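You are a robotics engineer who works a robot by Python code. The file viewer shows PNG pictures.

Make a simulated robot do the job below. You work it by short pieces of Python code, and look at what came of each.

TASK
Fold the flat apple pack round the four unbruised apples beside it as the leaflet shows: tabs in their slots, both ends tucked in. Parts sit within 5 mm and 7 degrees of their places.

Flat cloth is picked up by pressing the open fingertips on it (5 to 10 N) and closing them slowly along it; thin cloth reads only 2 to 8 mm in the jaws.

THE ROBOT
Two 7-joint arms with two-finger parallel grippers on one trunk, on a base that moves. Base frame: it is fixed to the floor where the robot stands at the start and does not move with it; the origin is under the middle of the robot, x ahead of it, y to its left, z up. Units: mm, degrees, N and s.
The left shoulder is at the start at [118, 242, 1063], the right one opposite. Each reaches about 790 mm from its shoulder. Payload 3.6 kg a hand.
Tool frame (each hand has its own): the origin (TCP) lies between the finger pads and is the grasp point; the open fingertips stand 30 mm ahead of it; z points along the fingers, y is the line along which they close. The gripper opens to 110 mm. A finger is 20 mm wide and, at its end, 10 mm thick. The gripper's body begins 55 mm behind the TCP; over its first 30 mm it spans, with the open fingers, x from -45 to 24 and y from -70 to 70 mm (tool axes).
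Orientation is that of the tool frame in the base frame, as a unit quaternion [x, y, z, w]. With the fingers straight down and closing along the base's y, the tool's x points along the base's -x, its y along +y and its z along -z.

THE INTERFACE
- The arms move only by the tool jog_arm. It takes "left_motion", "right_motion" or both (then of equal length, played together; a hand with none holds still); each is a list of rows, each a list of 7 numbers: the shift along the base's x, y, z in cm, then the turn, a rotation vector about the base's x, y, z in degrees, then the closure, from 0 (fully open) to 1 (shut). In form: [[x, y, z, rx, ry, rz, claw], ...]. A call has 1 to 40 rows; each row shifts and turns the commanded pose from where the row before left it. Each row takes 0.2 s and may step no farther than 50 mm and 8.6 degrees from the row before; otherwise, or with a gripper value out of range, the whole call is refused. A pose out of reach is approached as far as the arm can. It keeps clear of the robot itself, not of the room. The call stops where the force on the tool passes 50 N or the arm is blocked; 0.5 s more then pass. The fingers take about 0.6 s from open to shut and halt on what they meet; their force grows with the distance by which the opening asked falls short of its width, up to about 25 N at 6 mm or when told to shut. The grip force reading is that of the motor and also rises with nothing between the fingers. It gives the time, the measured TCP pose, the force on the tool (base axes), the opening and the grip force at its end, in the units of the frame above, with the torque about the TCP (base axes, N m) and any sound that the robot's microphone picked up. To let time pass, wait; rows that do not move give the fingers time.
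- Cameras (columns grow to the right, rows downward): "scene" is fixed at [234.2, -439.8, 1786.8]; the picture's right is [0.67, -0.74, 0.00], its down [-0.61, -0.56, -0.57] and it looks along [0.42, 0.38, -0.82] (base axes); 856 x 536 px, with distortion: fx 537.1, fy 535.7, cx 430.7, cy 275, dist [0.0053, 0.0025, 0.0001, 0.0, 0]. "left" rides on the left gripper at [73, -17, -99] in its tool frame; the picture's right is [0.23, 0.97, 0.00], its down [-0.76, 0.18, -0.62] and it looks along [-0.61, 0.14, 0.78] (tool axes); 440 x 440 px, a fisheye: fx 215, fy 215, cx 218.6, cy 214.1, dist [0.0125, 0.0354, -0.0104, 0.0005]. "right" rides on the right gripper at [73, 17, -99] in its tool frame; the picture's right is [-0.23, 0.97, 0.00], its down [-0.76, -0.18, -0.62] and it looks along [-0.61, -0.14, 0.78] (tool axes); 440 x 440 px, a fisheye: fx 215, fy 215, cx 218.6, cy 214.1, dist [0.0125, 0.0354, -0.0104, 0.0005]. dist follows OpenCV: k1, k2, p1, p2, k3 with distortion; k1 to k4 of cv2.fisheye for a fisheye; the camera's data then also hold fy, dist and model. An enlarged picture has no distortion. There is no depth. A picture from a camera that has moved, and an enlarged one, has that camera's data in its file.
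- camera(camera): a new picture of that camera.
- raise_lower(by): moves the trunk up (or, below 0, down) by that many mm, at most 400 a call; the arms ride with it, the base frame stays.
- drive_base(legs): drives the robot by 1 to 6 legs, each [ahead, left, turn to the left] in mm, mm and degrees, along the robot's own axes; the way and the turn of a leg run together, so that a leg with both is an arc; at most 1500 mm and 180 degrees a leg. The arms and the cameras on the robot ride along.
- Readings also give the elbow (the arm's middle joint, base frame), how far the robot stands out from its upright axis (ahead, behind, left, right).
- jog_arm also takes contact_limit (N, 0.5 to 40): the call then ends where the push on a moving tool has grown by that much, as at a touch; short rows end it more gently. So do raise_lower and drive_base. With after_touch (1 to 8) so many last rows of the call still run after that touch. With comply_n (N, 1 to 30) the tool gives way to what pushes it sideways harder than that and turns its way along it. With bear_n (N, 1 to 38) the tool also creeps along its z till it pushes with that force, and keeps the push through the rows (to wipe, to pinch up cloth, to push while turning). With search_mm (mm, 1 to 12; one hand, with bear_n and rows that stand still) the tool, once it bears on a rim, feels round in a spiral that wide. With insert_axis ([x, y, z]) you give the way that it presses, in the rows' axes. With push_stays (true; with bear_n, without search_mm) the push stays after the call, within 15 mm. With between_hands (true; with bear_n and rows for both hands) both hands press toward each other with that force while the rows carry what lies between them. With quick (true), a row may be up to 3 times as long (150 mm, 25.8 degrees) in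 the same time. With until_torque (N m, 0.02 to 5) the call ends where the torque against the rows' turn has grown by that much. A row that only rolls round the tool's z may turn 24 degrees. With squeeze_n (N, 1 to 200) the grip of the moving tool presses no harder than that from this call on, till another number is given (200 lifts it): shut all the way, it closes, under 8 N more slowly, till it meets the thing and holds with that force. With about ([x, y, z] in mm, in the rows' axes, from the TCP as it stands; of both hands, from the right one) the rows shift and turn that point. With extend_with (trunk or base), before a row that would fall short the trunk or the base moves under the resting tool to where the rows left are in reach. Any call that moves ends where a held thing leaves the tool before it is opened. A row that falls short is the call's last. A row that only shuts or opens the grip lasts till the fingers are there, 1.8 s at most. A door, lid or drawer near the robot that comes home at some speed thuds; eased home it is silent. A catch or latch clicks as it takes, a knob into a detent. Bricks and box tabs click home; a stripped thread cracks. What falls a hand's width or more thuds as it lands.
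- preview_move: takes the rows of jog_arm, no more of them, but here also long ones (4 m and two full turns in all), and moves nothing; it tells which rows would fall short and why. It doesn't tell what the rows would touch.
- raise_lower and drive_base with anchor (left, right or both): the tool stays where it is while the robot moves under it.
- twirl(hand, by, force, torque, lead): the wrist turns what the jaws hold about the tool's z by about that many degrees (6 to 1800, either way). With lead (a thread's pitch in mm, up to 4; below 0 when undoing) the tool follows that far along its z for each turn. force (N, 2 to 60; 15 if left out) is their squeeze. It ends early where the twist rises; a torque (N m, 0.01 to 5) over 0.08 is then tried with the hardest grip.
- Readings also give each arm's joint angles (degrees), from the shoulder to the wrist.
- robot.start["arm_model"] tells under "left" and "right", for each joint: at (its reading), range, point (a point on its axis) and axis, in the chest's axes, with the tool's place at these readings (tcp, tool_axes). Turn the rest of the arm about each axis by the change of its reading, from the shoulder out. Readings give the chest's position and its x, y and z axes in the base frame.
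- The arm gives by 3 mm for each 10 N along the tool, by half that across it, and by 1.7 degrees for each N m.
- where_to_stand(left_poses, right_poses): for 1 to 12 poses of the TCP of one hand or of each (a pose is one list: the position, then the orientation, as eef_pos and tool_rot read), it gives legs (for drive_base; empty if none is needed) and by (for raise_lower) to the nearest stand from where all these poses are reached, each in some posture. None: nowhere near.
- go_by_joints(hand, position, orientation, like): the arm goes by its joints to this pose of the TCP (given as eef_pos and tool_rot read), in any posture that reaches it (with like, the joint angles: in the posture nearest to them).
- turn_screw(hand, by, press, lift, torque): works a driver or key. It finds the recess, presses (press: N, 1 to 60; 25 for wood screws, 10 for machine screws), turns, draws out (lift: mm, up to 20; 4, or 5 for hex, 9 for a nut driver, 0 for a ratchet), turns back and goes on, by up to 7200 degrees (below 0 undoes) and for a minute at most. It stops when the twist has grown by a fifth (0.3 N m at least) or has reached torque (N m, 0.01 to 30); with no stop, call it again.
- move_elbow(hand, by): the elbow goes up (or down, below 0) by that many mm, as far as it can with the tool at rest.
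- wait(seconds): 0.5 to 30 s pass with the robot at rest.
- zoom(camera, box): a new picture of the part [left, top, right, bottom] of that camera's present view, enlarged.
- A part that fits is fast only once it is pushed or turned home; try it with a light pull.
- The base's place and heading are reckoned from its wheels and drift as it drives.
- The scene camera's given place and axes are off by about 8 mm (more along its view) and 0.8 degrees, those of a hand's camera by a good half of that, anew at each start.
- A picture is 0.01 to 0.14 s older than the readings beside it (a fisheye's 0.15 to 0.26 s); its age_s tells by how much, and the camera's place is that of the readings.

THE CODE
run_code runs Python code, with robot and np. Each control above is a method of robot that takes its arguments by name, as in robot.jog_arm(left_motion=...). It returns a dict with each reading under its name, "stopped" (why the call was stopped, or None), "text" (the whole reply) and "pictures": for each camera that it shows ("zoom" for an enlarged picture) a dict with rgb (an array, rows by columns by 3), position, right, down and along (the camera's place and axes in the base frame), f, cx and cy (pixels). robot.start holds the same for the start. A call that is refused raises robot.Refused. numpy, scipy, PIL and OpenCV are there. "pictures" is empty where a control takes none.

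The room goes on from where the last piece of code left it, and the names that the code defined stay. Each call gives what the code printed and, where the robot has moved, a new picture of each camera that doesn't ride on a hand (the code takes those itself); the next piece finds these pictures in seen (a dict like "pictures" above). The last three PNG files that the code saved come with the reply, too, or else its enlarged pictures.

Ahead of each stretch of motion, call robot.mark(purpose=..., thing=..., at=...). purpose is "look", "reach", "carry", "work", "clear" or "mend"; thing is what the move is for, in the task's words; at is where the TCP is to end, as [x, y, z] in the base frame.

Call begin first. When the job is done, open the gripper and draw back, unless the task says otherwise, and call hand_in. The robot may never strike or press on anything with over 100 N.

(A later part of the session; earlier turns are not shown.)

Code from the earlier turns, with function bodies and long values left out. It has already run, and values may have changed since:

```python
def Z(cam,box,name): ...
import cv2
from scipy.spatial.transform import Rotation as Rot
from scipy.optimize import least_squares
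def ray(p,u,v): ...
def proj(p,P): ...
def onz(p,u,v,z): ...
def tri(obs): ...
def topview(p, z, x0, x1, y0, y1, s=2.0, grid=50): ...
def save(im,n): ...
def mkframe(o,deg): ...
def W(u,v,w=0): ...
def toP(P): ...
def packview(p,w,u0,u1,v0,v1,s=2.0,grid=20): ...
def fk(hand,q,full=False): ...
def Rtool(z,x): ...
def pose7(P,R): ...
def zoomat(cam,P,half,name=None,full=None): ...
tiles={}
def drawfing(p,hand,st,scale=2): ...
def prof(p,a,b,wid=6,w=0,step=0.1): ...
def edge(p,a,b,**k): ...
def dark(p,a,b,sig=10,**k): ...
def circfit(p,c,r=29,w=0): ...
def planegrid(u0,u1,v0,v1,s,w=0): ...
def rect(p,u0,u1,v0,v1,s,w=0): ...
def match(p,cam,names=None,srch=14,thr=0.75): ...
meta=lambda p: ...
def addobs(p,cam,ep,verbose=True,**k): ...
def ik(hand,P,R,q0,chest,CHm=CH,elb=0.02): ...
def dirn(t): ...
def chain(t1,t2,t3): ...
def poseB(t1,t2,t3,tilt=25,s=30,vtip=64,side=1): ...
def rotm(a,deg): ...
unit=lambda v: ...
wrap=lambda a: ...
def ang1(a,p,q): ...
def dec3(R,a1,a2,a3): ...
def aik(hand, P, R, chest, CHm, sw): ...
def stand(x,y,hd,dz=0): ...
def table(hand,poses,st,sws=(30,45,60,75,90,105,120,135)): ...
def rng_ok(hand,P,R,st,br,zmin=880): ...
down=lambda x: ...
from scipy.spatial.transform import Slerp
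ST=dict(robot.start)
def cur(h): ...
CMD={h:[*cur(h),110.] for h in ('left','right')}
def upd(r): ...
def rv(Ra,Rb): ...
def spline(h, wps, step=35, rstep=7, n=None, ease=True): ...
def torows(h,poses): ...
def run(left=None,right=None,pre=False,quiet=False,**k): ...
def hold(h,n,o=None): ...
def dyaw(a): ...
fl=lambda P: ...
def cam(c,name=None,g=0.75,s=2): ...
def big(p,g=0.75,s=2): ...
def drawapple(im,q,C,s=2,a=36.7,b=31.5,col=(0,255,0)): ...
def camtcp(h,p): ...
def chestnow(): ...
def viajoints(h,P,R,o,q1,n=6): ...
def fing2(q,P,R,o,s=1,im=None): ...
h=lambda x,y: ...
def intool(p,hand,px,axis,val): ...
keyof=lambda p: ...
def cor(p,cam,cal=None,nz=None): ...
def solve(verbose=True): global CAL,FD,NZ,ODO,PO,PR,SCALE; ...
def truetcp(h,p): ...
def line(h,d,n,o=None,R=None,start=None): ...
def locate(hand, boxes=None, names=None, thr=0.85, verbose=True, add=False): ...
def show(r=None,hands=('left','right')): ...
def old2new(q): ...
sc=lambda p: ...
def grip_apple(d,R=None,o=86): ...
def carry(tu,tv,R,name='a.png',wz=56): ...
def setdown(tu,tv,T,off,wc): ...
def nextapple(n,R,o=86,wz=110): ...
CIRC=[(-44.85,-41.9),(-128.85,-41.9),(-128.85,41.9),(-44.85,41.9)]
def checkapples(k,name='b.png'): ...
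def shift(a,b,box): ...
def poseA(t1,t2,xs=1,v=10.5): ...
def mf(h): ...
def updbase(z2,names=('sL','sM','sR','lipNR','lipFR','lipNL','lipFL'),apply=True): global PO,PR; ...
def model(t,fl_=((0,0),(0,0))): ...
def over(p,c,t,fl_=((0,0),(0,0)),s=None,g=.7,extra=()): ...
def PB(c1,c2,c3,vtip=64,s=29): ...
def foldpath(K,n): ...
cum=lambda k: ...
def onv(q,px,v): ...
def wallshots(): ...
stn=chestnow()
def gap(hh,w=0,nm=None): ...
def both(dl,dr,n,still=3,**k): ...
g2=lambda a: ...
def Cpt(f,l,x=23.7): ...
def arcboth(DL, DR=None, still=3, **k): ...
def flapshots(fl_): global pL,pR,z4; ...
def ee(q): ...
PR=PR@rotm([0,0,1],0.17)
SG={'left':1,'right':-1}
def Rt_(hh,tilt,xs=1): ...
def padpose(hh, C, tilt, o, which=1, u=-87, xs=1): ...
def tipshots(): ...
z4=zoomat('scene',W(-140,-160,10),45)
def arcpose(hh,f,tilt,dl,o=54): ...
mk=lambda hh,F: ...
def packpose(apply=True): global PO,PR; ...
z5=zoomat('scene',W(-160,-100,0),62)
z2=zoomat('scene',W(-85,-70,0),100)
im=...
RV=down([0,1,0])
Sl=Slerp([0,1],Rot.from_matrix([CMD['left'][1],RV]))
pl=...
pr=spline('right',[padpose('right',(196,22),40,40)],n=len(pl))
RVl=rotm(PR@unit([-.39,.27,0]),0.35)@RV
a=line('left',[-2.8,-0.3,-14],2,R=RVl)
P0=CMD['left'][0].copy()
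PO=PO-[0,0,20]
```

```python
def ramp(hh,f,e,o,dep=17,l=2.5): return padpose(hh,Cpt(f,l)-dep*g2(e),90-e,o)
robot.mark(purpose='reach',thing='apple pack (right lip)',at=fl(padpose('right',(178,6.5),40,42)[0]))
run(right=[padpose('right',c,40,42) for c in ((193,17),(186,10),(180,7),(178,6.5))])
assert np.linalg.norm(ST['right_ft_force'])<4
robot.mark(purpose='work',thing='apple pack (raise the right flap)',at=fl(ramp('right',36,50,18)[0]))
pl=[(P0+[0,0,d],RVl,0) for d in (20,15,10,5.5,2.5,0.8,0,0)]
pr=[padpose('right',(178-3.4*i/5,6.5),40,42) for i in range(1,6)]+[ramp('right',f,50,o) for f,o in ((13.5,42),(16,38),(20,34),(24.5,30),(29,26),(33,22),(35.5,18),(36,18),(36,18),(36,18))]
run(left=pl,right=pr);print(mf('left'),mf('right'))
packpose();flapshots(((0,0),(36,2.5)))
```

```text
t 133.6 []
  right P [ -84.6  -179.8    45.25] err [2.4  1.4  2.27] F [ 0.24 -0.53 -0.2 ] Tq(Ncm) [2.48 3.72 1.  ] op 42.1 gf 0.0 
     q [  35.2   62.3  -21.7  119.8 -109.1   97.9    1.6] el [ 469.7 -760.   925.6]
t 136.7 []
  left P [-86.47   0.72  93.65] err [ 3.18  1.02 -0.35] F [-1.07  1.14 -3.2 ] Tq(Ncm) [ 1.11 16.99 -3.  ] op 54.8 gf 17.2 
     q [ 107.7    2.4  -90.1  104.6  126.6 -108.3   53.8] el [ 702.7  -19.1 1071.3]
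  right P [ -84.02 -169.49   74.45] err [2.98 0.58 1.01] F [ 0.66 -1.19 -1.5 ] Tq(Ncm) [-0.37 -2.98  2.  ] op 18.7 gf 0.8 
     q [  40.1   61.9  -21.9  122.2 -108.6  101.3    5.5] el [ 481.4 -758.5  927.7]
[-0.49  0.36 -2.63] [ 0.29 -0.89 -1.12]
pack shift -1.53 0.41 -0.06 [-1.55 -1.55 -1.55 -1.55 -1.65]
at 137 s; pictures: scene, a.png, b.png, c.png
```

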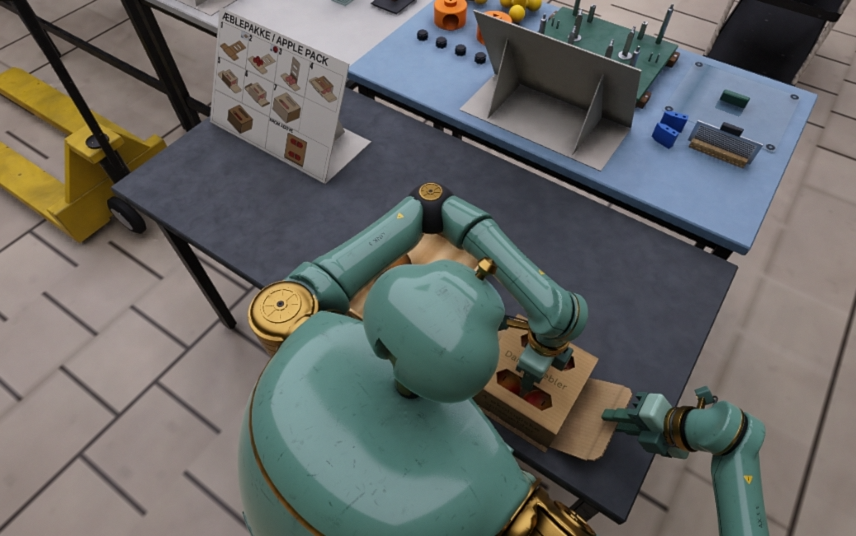

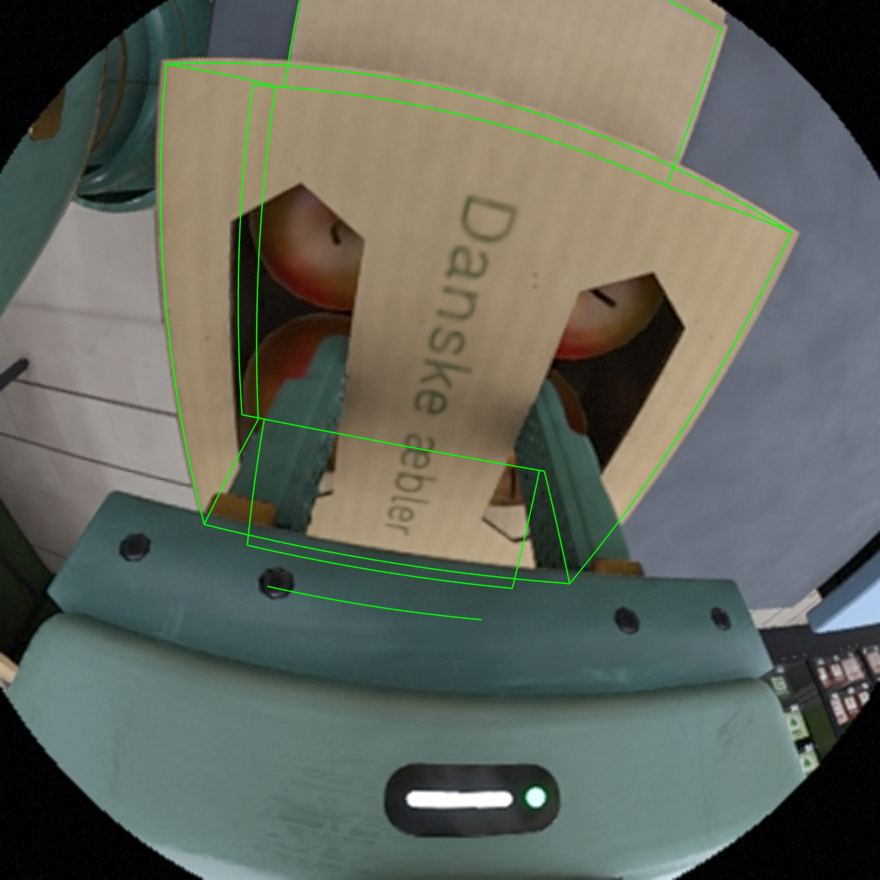

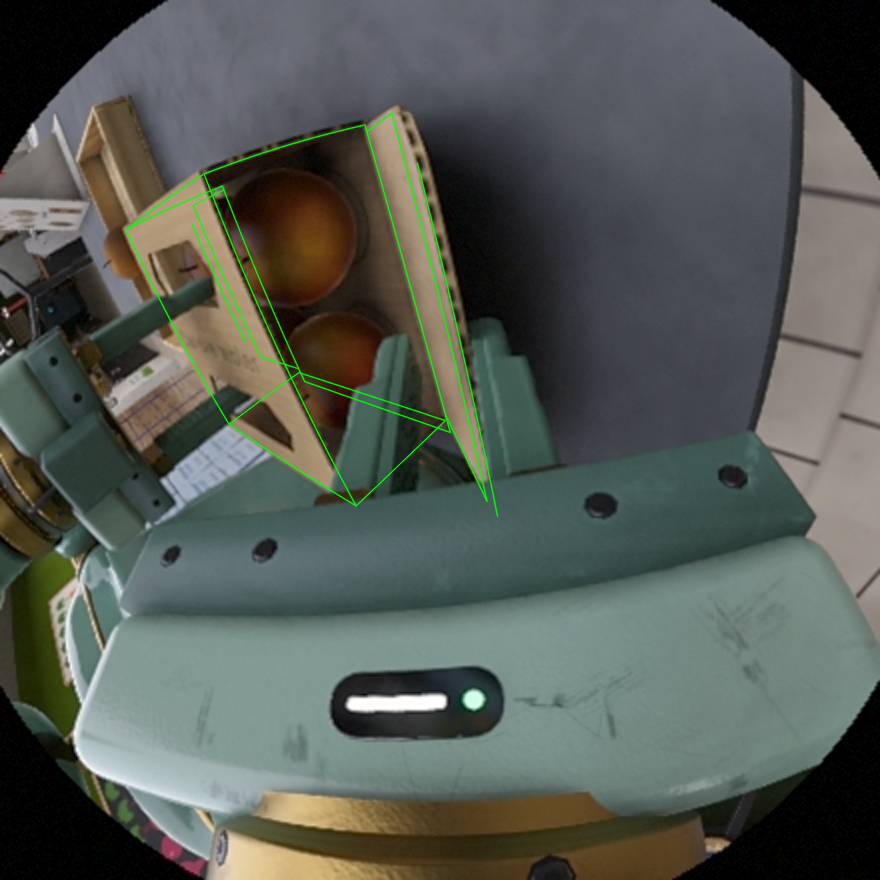

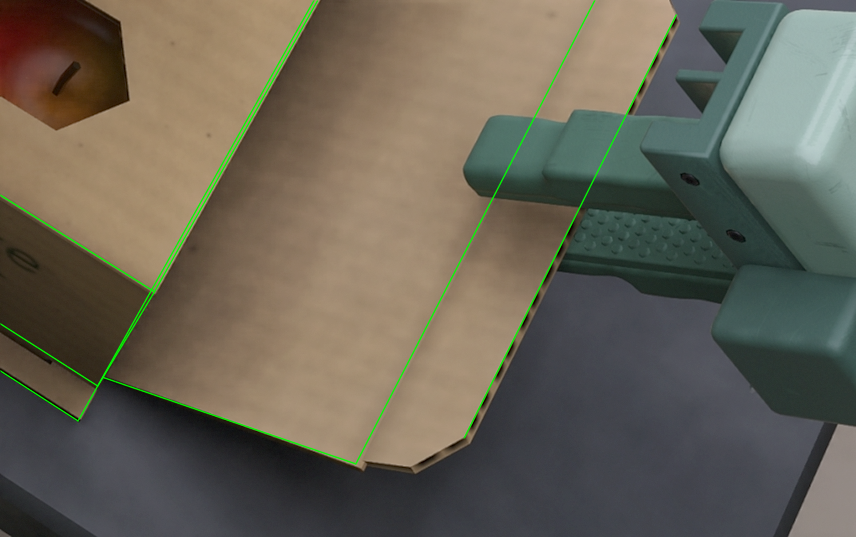

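```python
for px in ((115,492),(735,580),(50,597),(772,668),(60,616),(760,682)): print(intool(pL,'left',h(*px),0,23.5))
def pinch(hh,f,e,o=0,x=6.5):
    P,R,_=padpose(hh,np.array([86.35,-1.5])+77.6*g2(f)+x*g2(e),90-e,0);return P,R,o
def foldlip(hh,f0,e0,f1,e1,n=10):
    s=np.cumsum(np.r_[.4,.8,np.ones(n-4),.8,.4]);s/=s[-1];return [pinch(hh,f0+(f1-f0)*t,e0+(e1-e0)*t) for t in s]
t=run(right=[pinch('right',35,50)]+foldlip('right',35,50,18,110),pre=True)
LW=padpose('left',(186,30),30,44);Sl=Slerp([0,1],Rot.from_matrix([CMD['left'][1],LW[1]]));c=toP(CMD['left'][0])
wl=[(W(c[0],c[1],125),None,70),(W(-87,70,145),Sl(.35).as_matrix(),60),(W(-87,160,125),Sl(.75).as_matrix(),48),LW]
t=run(left=spline('left',wl,rstep=7.5),pre=True)
for hh,br in (('left',-1),('right',1)):
    for f,e in ((35,55),(25,85),(18,100),(18,110)): print(hh,f,e,rng_ok(hh,*pinch(hh,f,e)[:2],stn,br))
```

```text
[ 23.5  -54.93 -57.15]
[ 23.5   54.11 -56.94]
[ 23.5  -54.96 -76.18]
[ 23.5   53.71 -75.89]
[ 23.5  -52.14 -78.05]
[ 23.5   49.06 -77.98]
11 rows: every row is in reach
16 rows: every row is in reach
left 35 55 4444444444333
left 25 85 ---#########3
left 18 100 ----#########
left 18 110 -----########
right 35 55 5zz#####33333
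right 25 85 ---5######333
right 18 100 ----5######33
right 18 110 -----5#####33
at 137 s; pictures: scene
```

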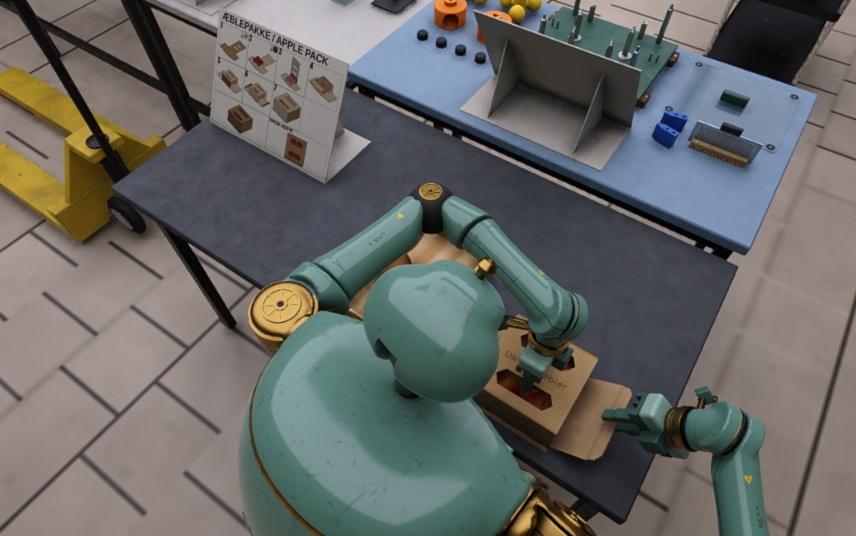

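```python
robot.mark(purpose='clear',thing='apple pack (handle)',at=fl(LW[0]))
a=line('left',[0,0,-1.3],1);run(left=a+line('left',[0,0,-1.3],1,o=70)*2,quiet=True)
robot.mark(purpose='work',thing='apple pack (fold the right lip)',at=fl(pinch('right',15,110)[0]))
run(right=[ramp('right',35.5,50,10),pinch('right',35,50),pinch('right',35,50),pinch('right',35,50)],squeeze_n=200)
assert 1<ST['right_opening']<5
pl=spline('left',wl,rstep=7.5);pr=hold('right',5)+foldlip('right',35,50,15,110,11);pr+=[pr[-1]]*3
run(left=pl,right=pr);print(mf('right'))
packpose();flapshots(((0,0),(15,95)))
```

```text
t 138.7 []
  right P [ -84.85 -172.59   71.95] err [2.15 0.78 0.98] F [ 1.32 -0.77  0.  ] Tq(Ncm) [ 5.59 -3.71  0.  ] op 2.0 gf 25.2 
     q [  38.6   62.6  -20.9  122.4 -107.9  100.4    5.2] el [ 476.1 -759.8  928.5]
t 142.5 []
  left P [-83.87 183.28  66.25] err [ 3.13  1.33 -0.73] F [ 0.02  0.2  -0.2 ] Tq(Ncm) [-3.22 -1.62 -1.  ] op 43.7 gf 0.1 
     q [  55.8   49.4  -46.   141.7  106.4 -101.6  -65.1] el [549.3 218.8 904.3]
  right P [ -84.78 -150.03   53.55] err [ 2.22 -1.21  0.67] F [ 0.07 -2.73  2.3 ] Tq(Ncm) [-8.08 16.11  2.  ] op 1.7 gf 25.2 
     q [  98.5   42.7  -91.2  129.6 -155.8  140.    26. ] el [ 641.4 -677.4 1026. ]
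[ 0.3  -2.18  1.01]
pack shift -0.71 -2.86 -0.4 [-0.75 -0.85 -0.95 -1.15 -1.25]
at 143 s; pictures: scene, a.png, b.png, c.png
```

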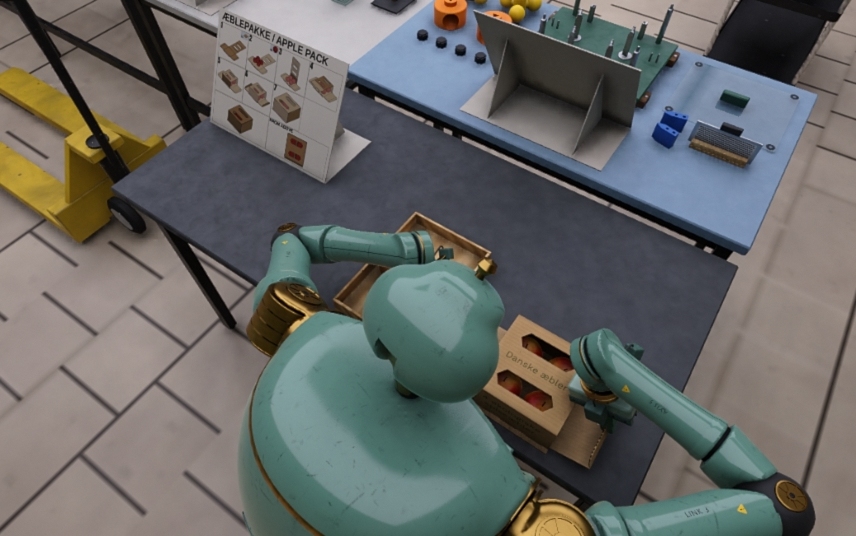

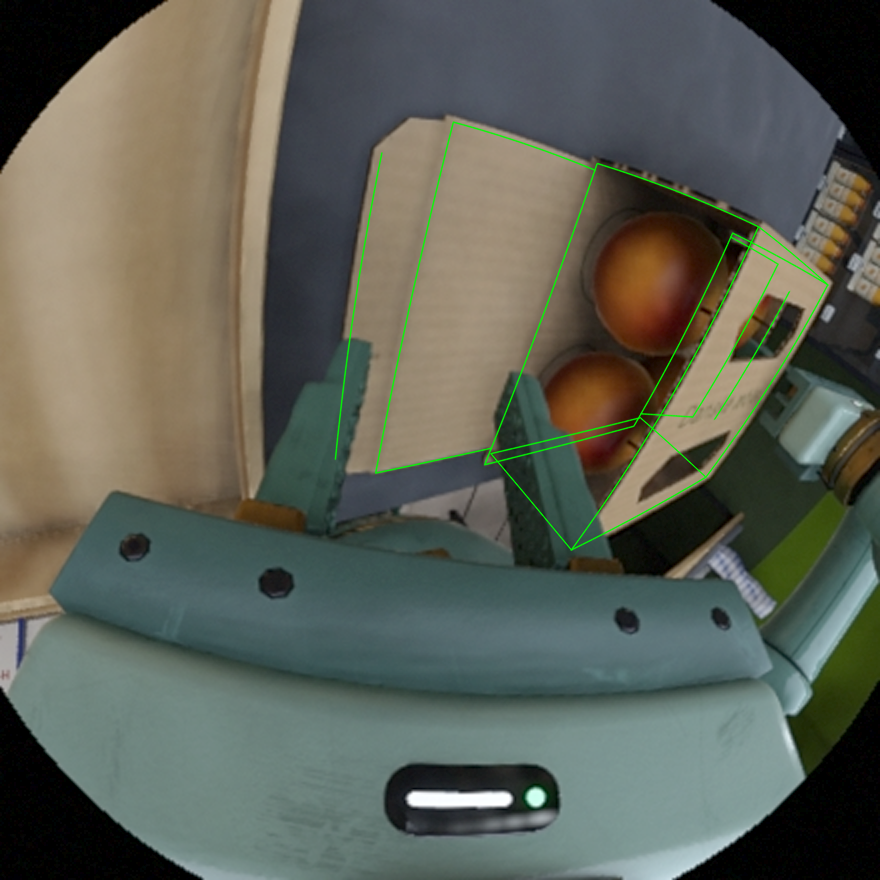

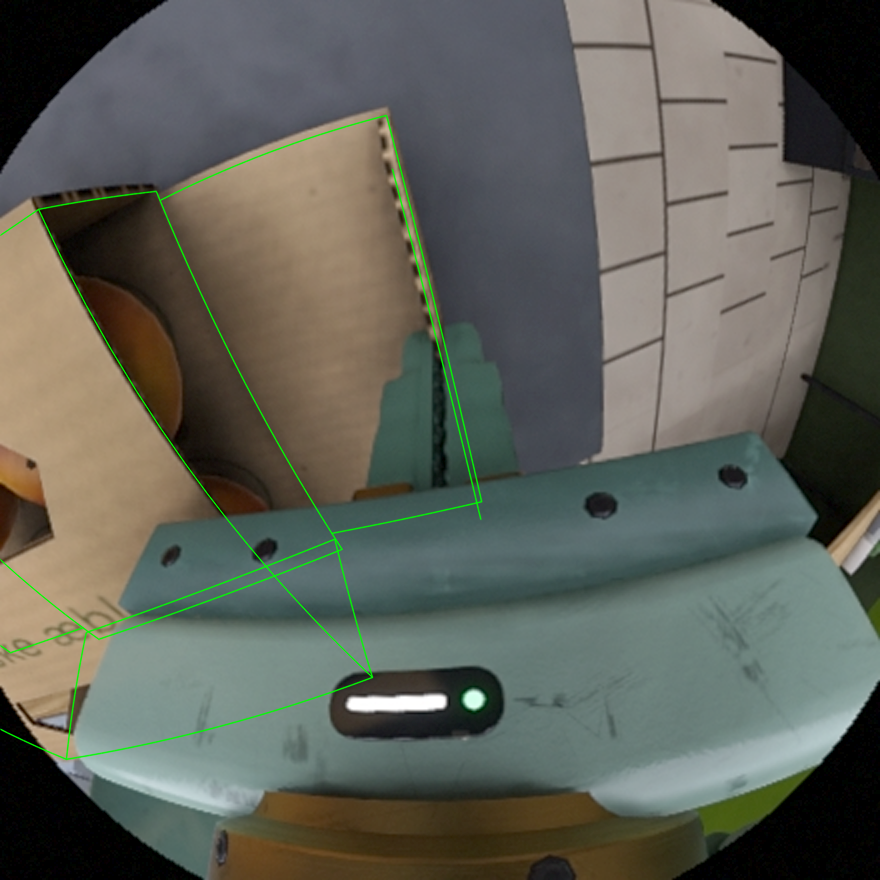

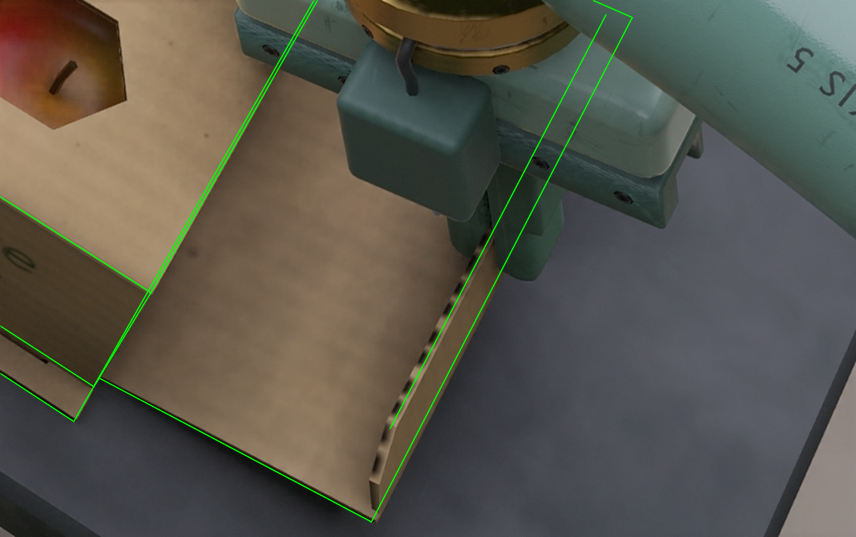

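```python
c=toP(CMD['right'][0]);Sl=Slerp([0,1],Rot.from_matrix([Rt_('right',-5),RV]))
pr=line('right',[0,-2,4],1,o=20)
sv=list(CMD['right']);CMD['right']=list(pr[-1])
pr=pr+spline('right',[(W(c[0],c[1]+2,c[2]+45),Rt_('right',-10),26),(W(-87,-128,138),Sl(.3).as_matrix(),45),(W(-88,-55,143),Sl(.7).as_matrix(),68),(W(-88.5,0,122),RV,74)],rstep=7.5);CMD['right']=sv
if run(right=pr,pre=True).startswith('every'):
    robot.mark(purpose='reach',thing='apple pack (handle, to get under the left lip)',at=fl(W(-86.85,0,94)))
    run(right=pr);packpose();flapshots(((0,0),(22,82)));print(toP(camtcp('right',pR)),PR.T@rv(RV,cur('right')[1]))
    q=cor(pR,'right');print([edge(q,(u-8,v),(u+8,v),w=80.35) for u in (-58.7,-115) for v in (40,25)],[edge(q,(u,78),(u,95),w=80.35) for u in (-130,-87,-45)])
```

```text
17 rows: every row is in reach
t 146.5 []
  right P [-87.11   0.51 123.85] err [1.39 0.51 1.85] F [ 0.17 -1.13 -1.1 ] Tq(Ncm) [1.34 2.86 3.  ] op 74.0 gf 0.2 
     q [ 109.8   26.5  -86.4  124.9 -121.5  113.2  -35.2] el [ 684.2 -600.6 1082.5]
pack shift -0.06 0.29 0.09 [-0.05 -0.05  0.05  0.05  0.05]
[-87.67   0.33 123.73] [-0.17 -0.15 -0.46]
[array([-57.3,  40. ]), array([-57.4,  25. ]), array([-113.7,   40. ]), array([-113.8,   25. ])] [array([-130. ,   88.8]), array([-87. ,  88.7]), array([-45. ,  88.6])]
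at 147 s; pictures: scene, a.png, b.png, c.png
```

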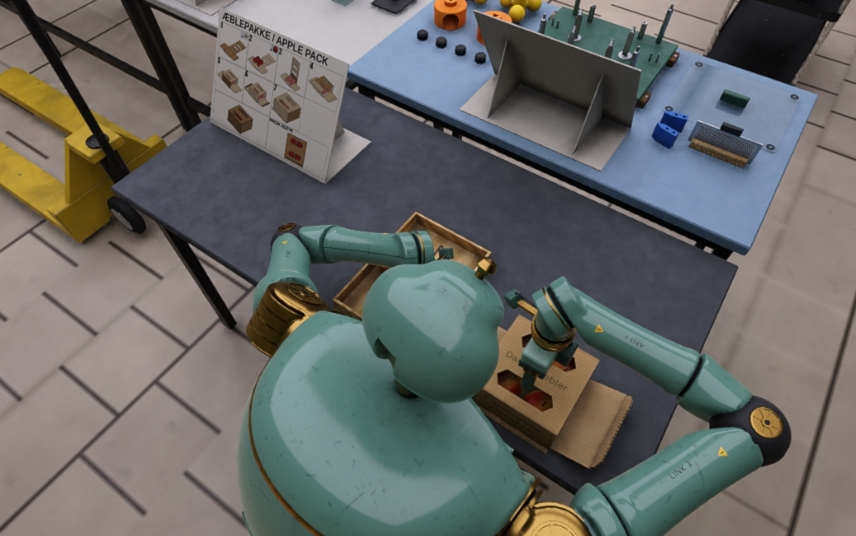

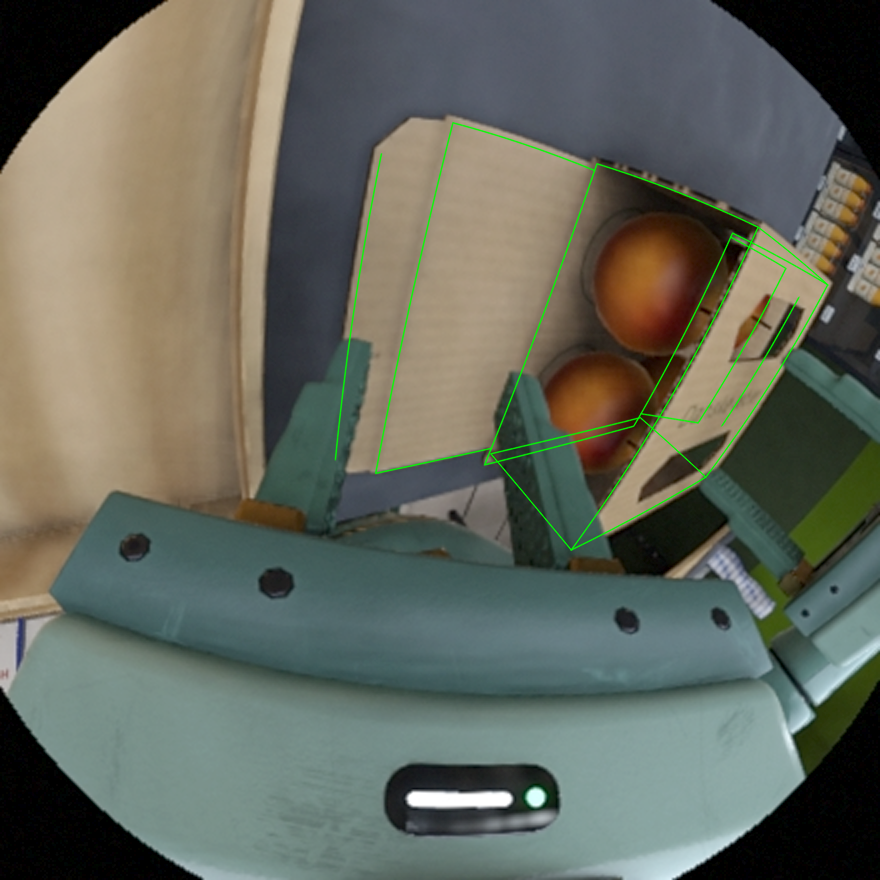

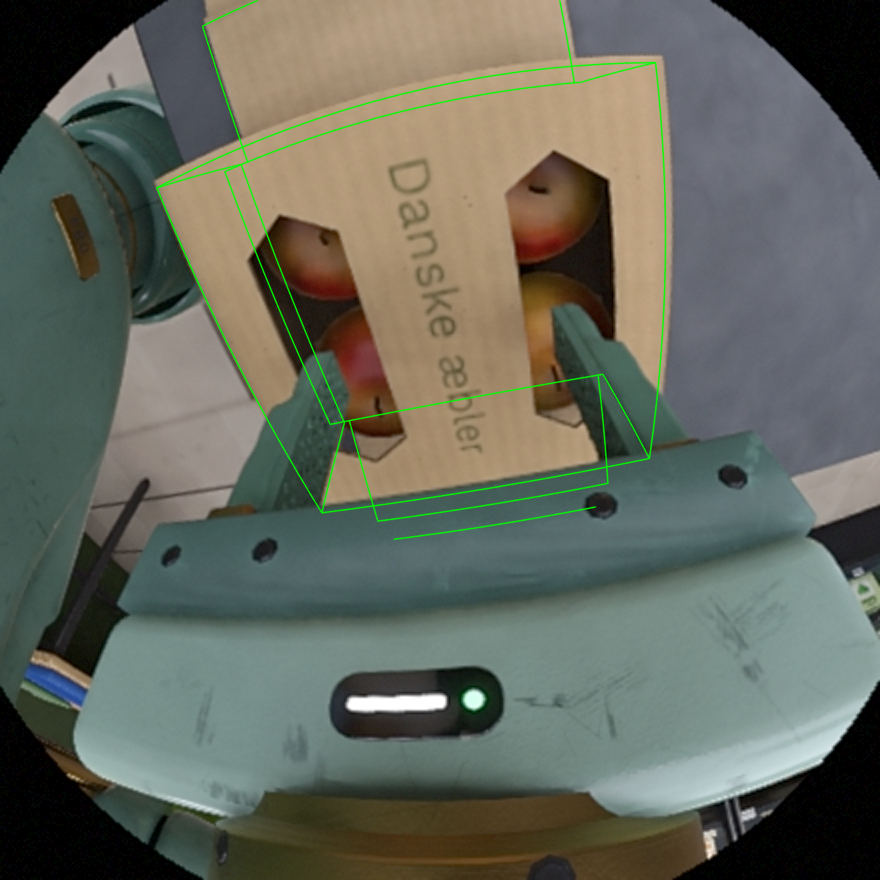

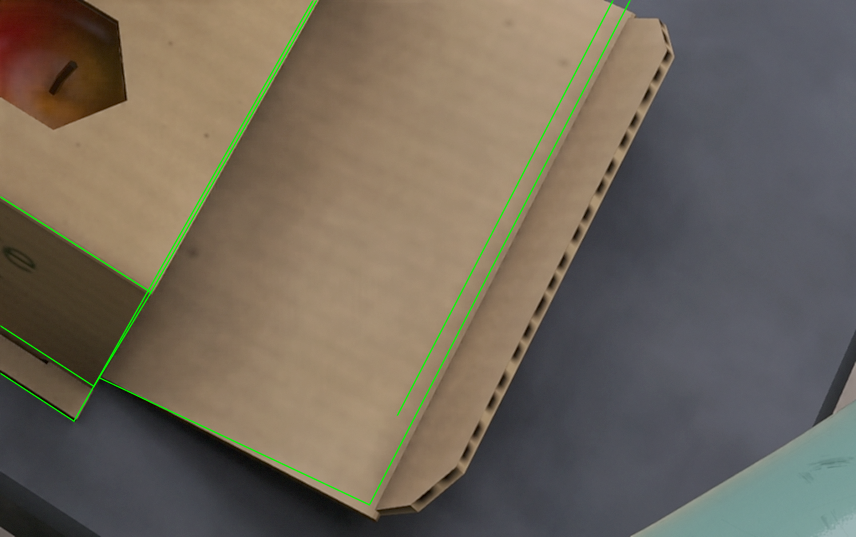

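```python
def F3(s,f,l,x,u): c=np.array([86.35,-1.5])+77.6*g2(f)+x*g2(f+l);return W(u,s*c[0],c[1])
def fitflap(s,obs,x0=(30,60)):
    # obs: (corrected picture, pixel, x along the lip, u)
    f=least_squares(lambda a:np.concatenate([proj(q,F3(s,a[0],a[1],x,u))-px for q,px,x,u in obs]),x0);print('flap, lip',f.x,'res',f.fun.round(1));return f.x
q=sc(z4);fitflap(-1,[(q,(377,517),0,-170.4),(q,(464,469),23.7,-155),(q,(671,55),23.7,-18.7)])
z6=zoomat('scene',W(-160,-165,30),25,'a.png')
print(np.array([edge(sc(tiles['rf']),(-145,v),(-175,v),wid=.5) for v in (-180,-183,-185,-186)]))
```

```text
flap, lip [16.62 42.61] res [-5.6  0.5 -3.1  3.8  2.6 -3.3]
[[-164.1 -180. ]
 [-160.6 -183. ]
 [-158.1 -185. ]
 [-157.  -186. ]]
at 147 s; pictures: a.png
```

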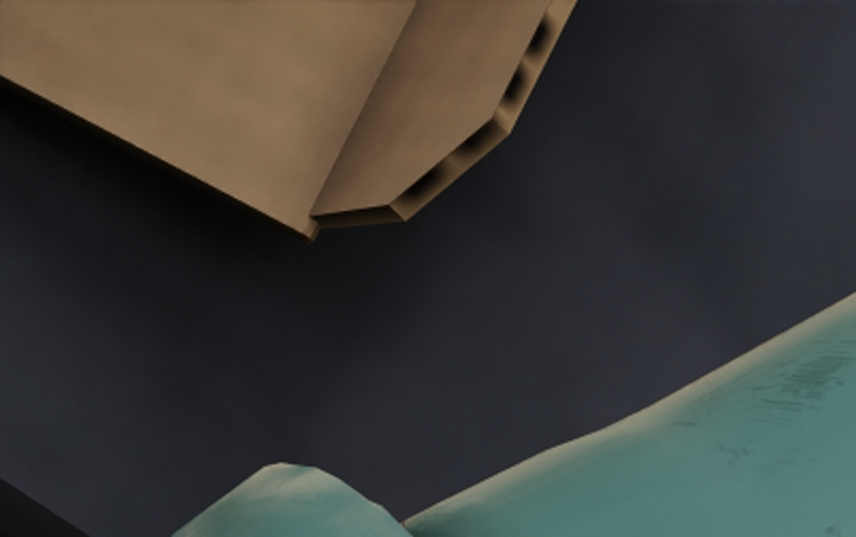

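```python
RVr=rotm(PR@unit([.17,.15,.46]),0.45)@CMD['right'][1]
a=line('right',[2.1,1.6,-14.5],2,R=RVr);run(right=a+line('right',[0,0,-14.5],2,o=68,start=a[-1]))
assert abs(ST['right_ft_force'][2])<2.5
run(right=hold('right',1,60)+hold('right',3,0),squeeze_n=19)
assert 50<ST['right_opening']<58
P0=CMD['right'][0].copy();robot.mark(purpose='carry',thing='apple pack (raised to get under the left lip)',at=fl(P0+PR@[0,-18,22.5]))
run(right=[(P0+PR@[0,-s,d],RVr,0) for s,d in ((0,1.5),(0,4),(1,8),(4,13),(8,18),(12,21),(15.5,22.5),(17.5,22.5),(18,22.5))])
P0=P0+PR@[0,-18,0];PO=W(0,-18,20.5);flapshots(((0,0),(16.6,42.6)));p,T,R=locate('left',names=('lipFL',),thr=.8);PO=PO-[0,0,20.5]
```

```text
t 147.7 []
  right P [-84.65   1.08  95.15] err [ 1.7  -0.37  2.15] F [-0.04 -0.3  -0.7 ] Tq(Ncm) [ 0.35  2.98 -4.  ] op 68.1 gf 0.1 
     q [ 106.8   26.1  -89.3  124.8 -124.7  110.3  -34.3] el [ 686.  -597.3 1065.6]
t 149.1 []
  right P [-84.24   1.14  95.65] err [ 2.1  -0.32  2.65] F [-1.92 -0.07  1.6 ] Tq(Ncm) [-1.23 -1.87 -1.  ] op 54.8 gf 17.2 
     q [ 106.9   26.1  -89.3  124.6 -124.6  110.4  -34.5] el [ 686.  -597.3 1065.6]
t 151.0 []
  right P [-84.07 -15.3  117.15] err [2.28 1.25 1.65] F [ 0.64 -0.58 -7.7 ] Tq(Ncm) [-2.1  -0.76  2.  ] op 54.8 gf 17.1 
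     q [ 109.7   29.7  -87.6  126.  -121.6  111.9  -37.4] el [ 676.9 -618.9 1076.2]
left 1 marks rms 0.02 d [-2.87 -2.98  1.33 -0.04  0.03 -0.02] TCP [-87.69 201.81  46.65] -cmd [-0.45 -0.24  0.16] -read [-3.76 -1.46  0.89]
at 151 s; pictures: scene, a.png, b.png, c.png
```

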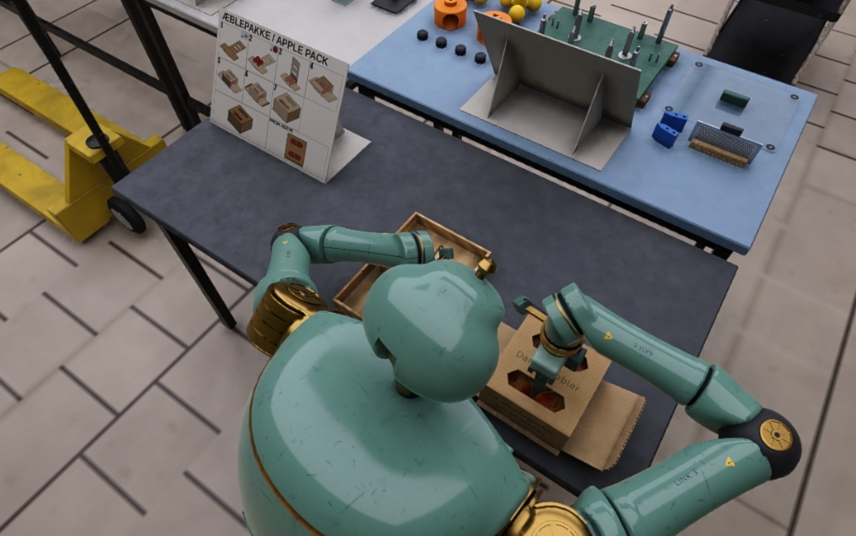

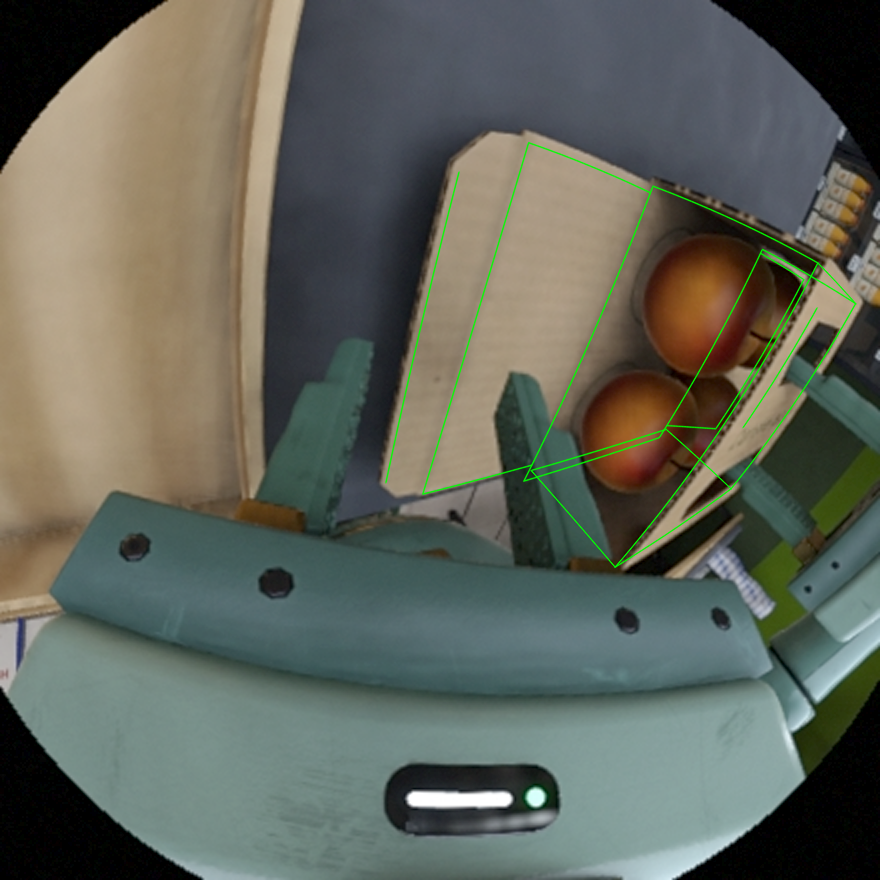

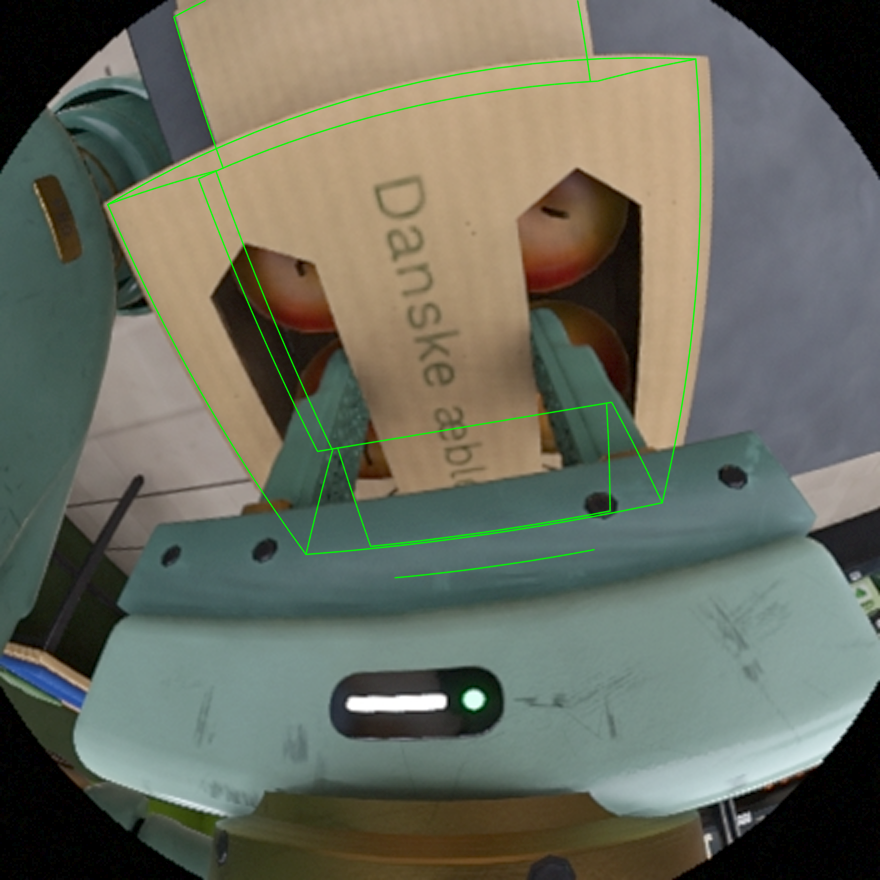

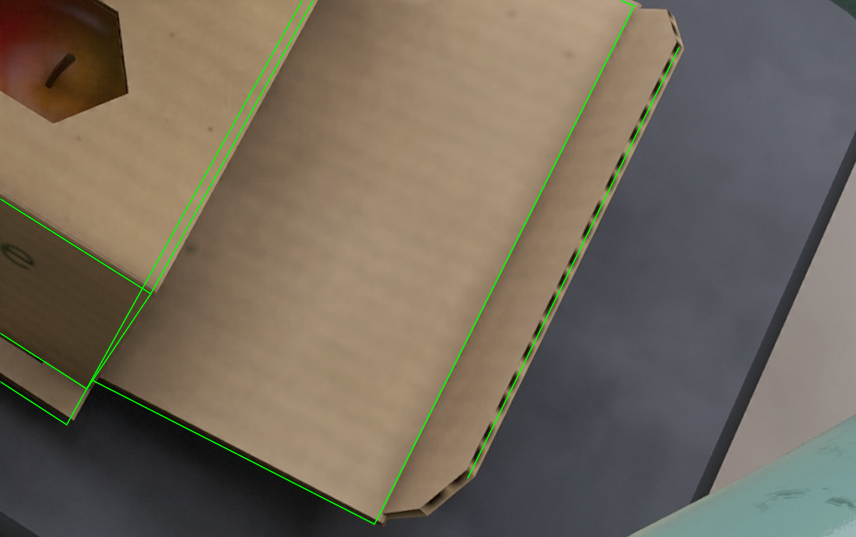

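```python
p1=[padpose('left',c,t_,44) for c,t_ in (((200,23),31),((193,13),32),((186,7),33),((182,5.7),33),((181,5.5),33))]
p2=[padpose('left',(181-4.7*i/5,5.5),33,44) for i in range(1,6)]+[ramp('left',f,57,o) for f,o in ((13.5,44),(16,40),(20,36),(25,32),(30,28),(35,24),(39,20),(41,18),(41,18),(41,18),(41,18))]
t=run(left=p1+p2+[pinch('left',40,57)]+foldlip('left',40,57,15,110),pre=True)
if t.startswith('every'):
    robot.mark(purpose='reach',thing='apple pack (left lip)',at=fl(p1[-1][0]));run(left=p1)
    assert np.linalg.norm(ST['left_ft_force'])<4
    robot.mark(purpose='work',thing='apple pack (raise the left flap)',at=fl(p2[-1][0]))
    run(left=p2,right=[(P0+[0,0,d],RVr,0) for d in (20,15,10,5.5,2.5,0.5,-0.7,-1)]);print(mf('left'),mf('right'))
    packpose();flapshots(((41,2.5),(16.6,42.6)))
```

```text
32 rows: left hand would fall short: row 30, 31 (row 30: the arm would meet the other arm; short by 5.0 mm and 6.0 degrees; the last pose is in reach with the trunk moved by -50.0 mm; with extend_with the robot looks for a place from which the rows are in reach)
at 151 s; pictures: scene
```

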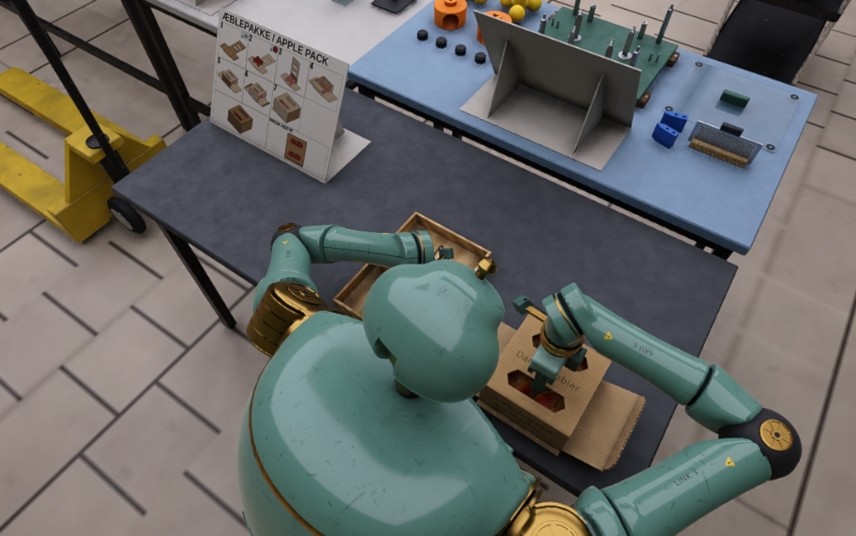

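```python
robot.mark(purpose='reach',thing='apple pack (left lip)',at=fl(p1[-1][0]));run(left=p1)
assert np.linalg.norm(ST['left_ft_force'])<4
robot.mark(purpose='work',thing='apple pack (raise the left flap)',at=fl(p2[-1][0]))
run(left=p2,right=[(P0+[0,0,d],RVr,0) for d in (20,15,10,5.5,2.5,0.5,-0.7,-1)]);print(mf('left'),mf('right'))
packpose();flapshots(((41,2.5),(16.6,42.6)))
```

```text
t 152.3 []
  left P [-84.3  179.65  42.45] err [ 2.7   0.76 -0.19] F [-0.68 -0.62  1.1 ] Tq(Ncm) [ 1.99 -0.23 -1.  ] op 43.7 gf 0.1 
     q [ 50.6  45.  -47.3 139.6  98.1 -98.5 -68.2] el [540.3 200.5 881.1]
t 155.6 []
  left P [-83.8  165.19  79.85] err [ 3.2   2.52 -0.59] F [ 1.67  2.22 -0.3 ] Tq(Ncm) [ 5.72 -2.69  1.  ] op 17.6 gf 0.6 
     q [  59.5   41.5  -48.7  140.   104.8 -103.3  -59.5] el [576.1 185.  895.1]
  right P [-84.66   1.06  95.85] err [ 1.68 -0.39  3.85] F [ 0.27 -3.66  0.8 ] Tq(Ncm) [-10.74  11.34   0.  ] op 54.8 gf 17.0 
     q [ 106.1   29.8  -88.4  126.3 -125.2  111.5  -36.9] el [ 677.5 -619.8 1063. ]
[ 0.27  1.76 -0.52] [ 0.05 -3.29  1.38]
pack shift 0.17 -0.59 -0.06 [0.15 0.15 0.15 0.15 0.05]
at 156 s; pictures: scene, a.png, b.png, c.png
```

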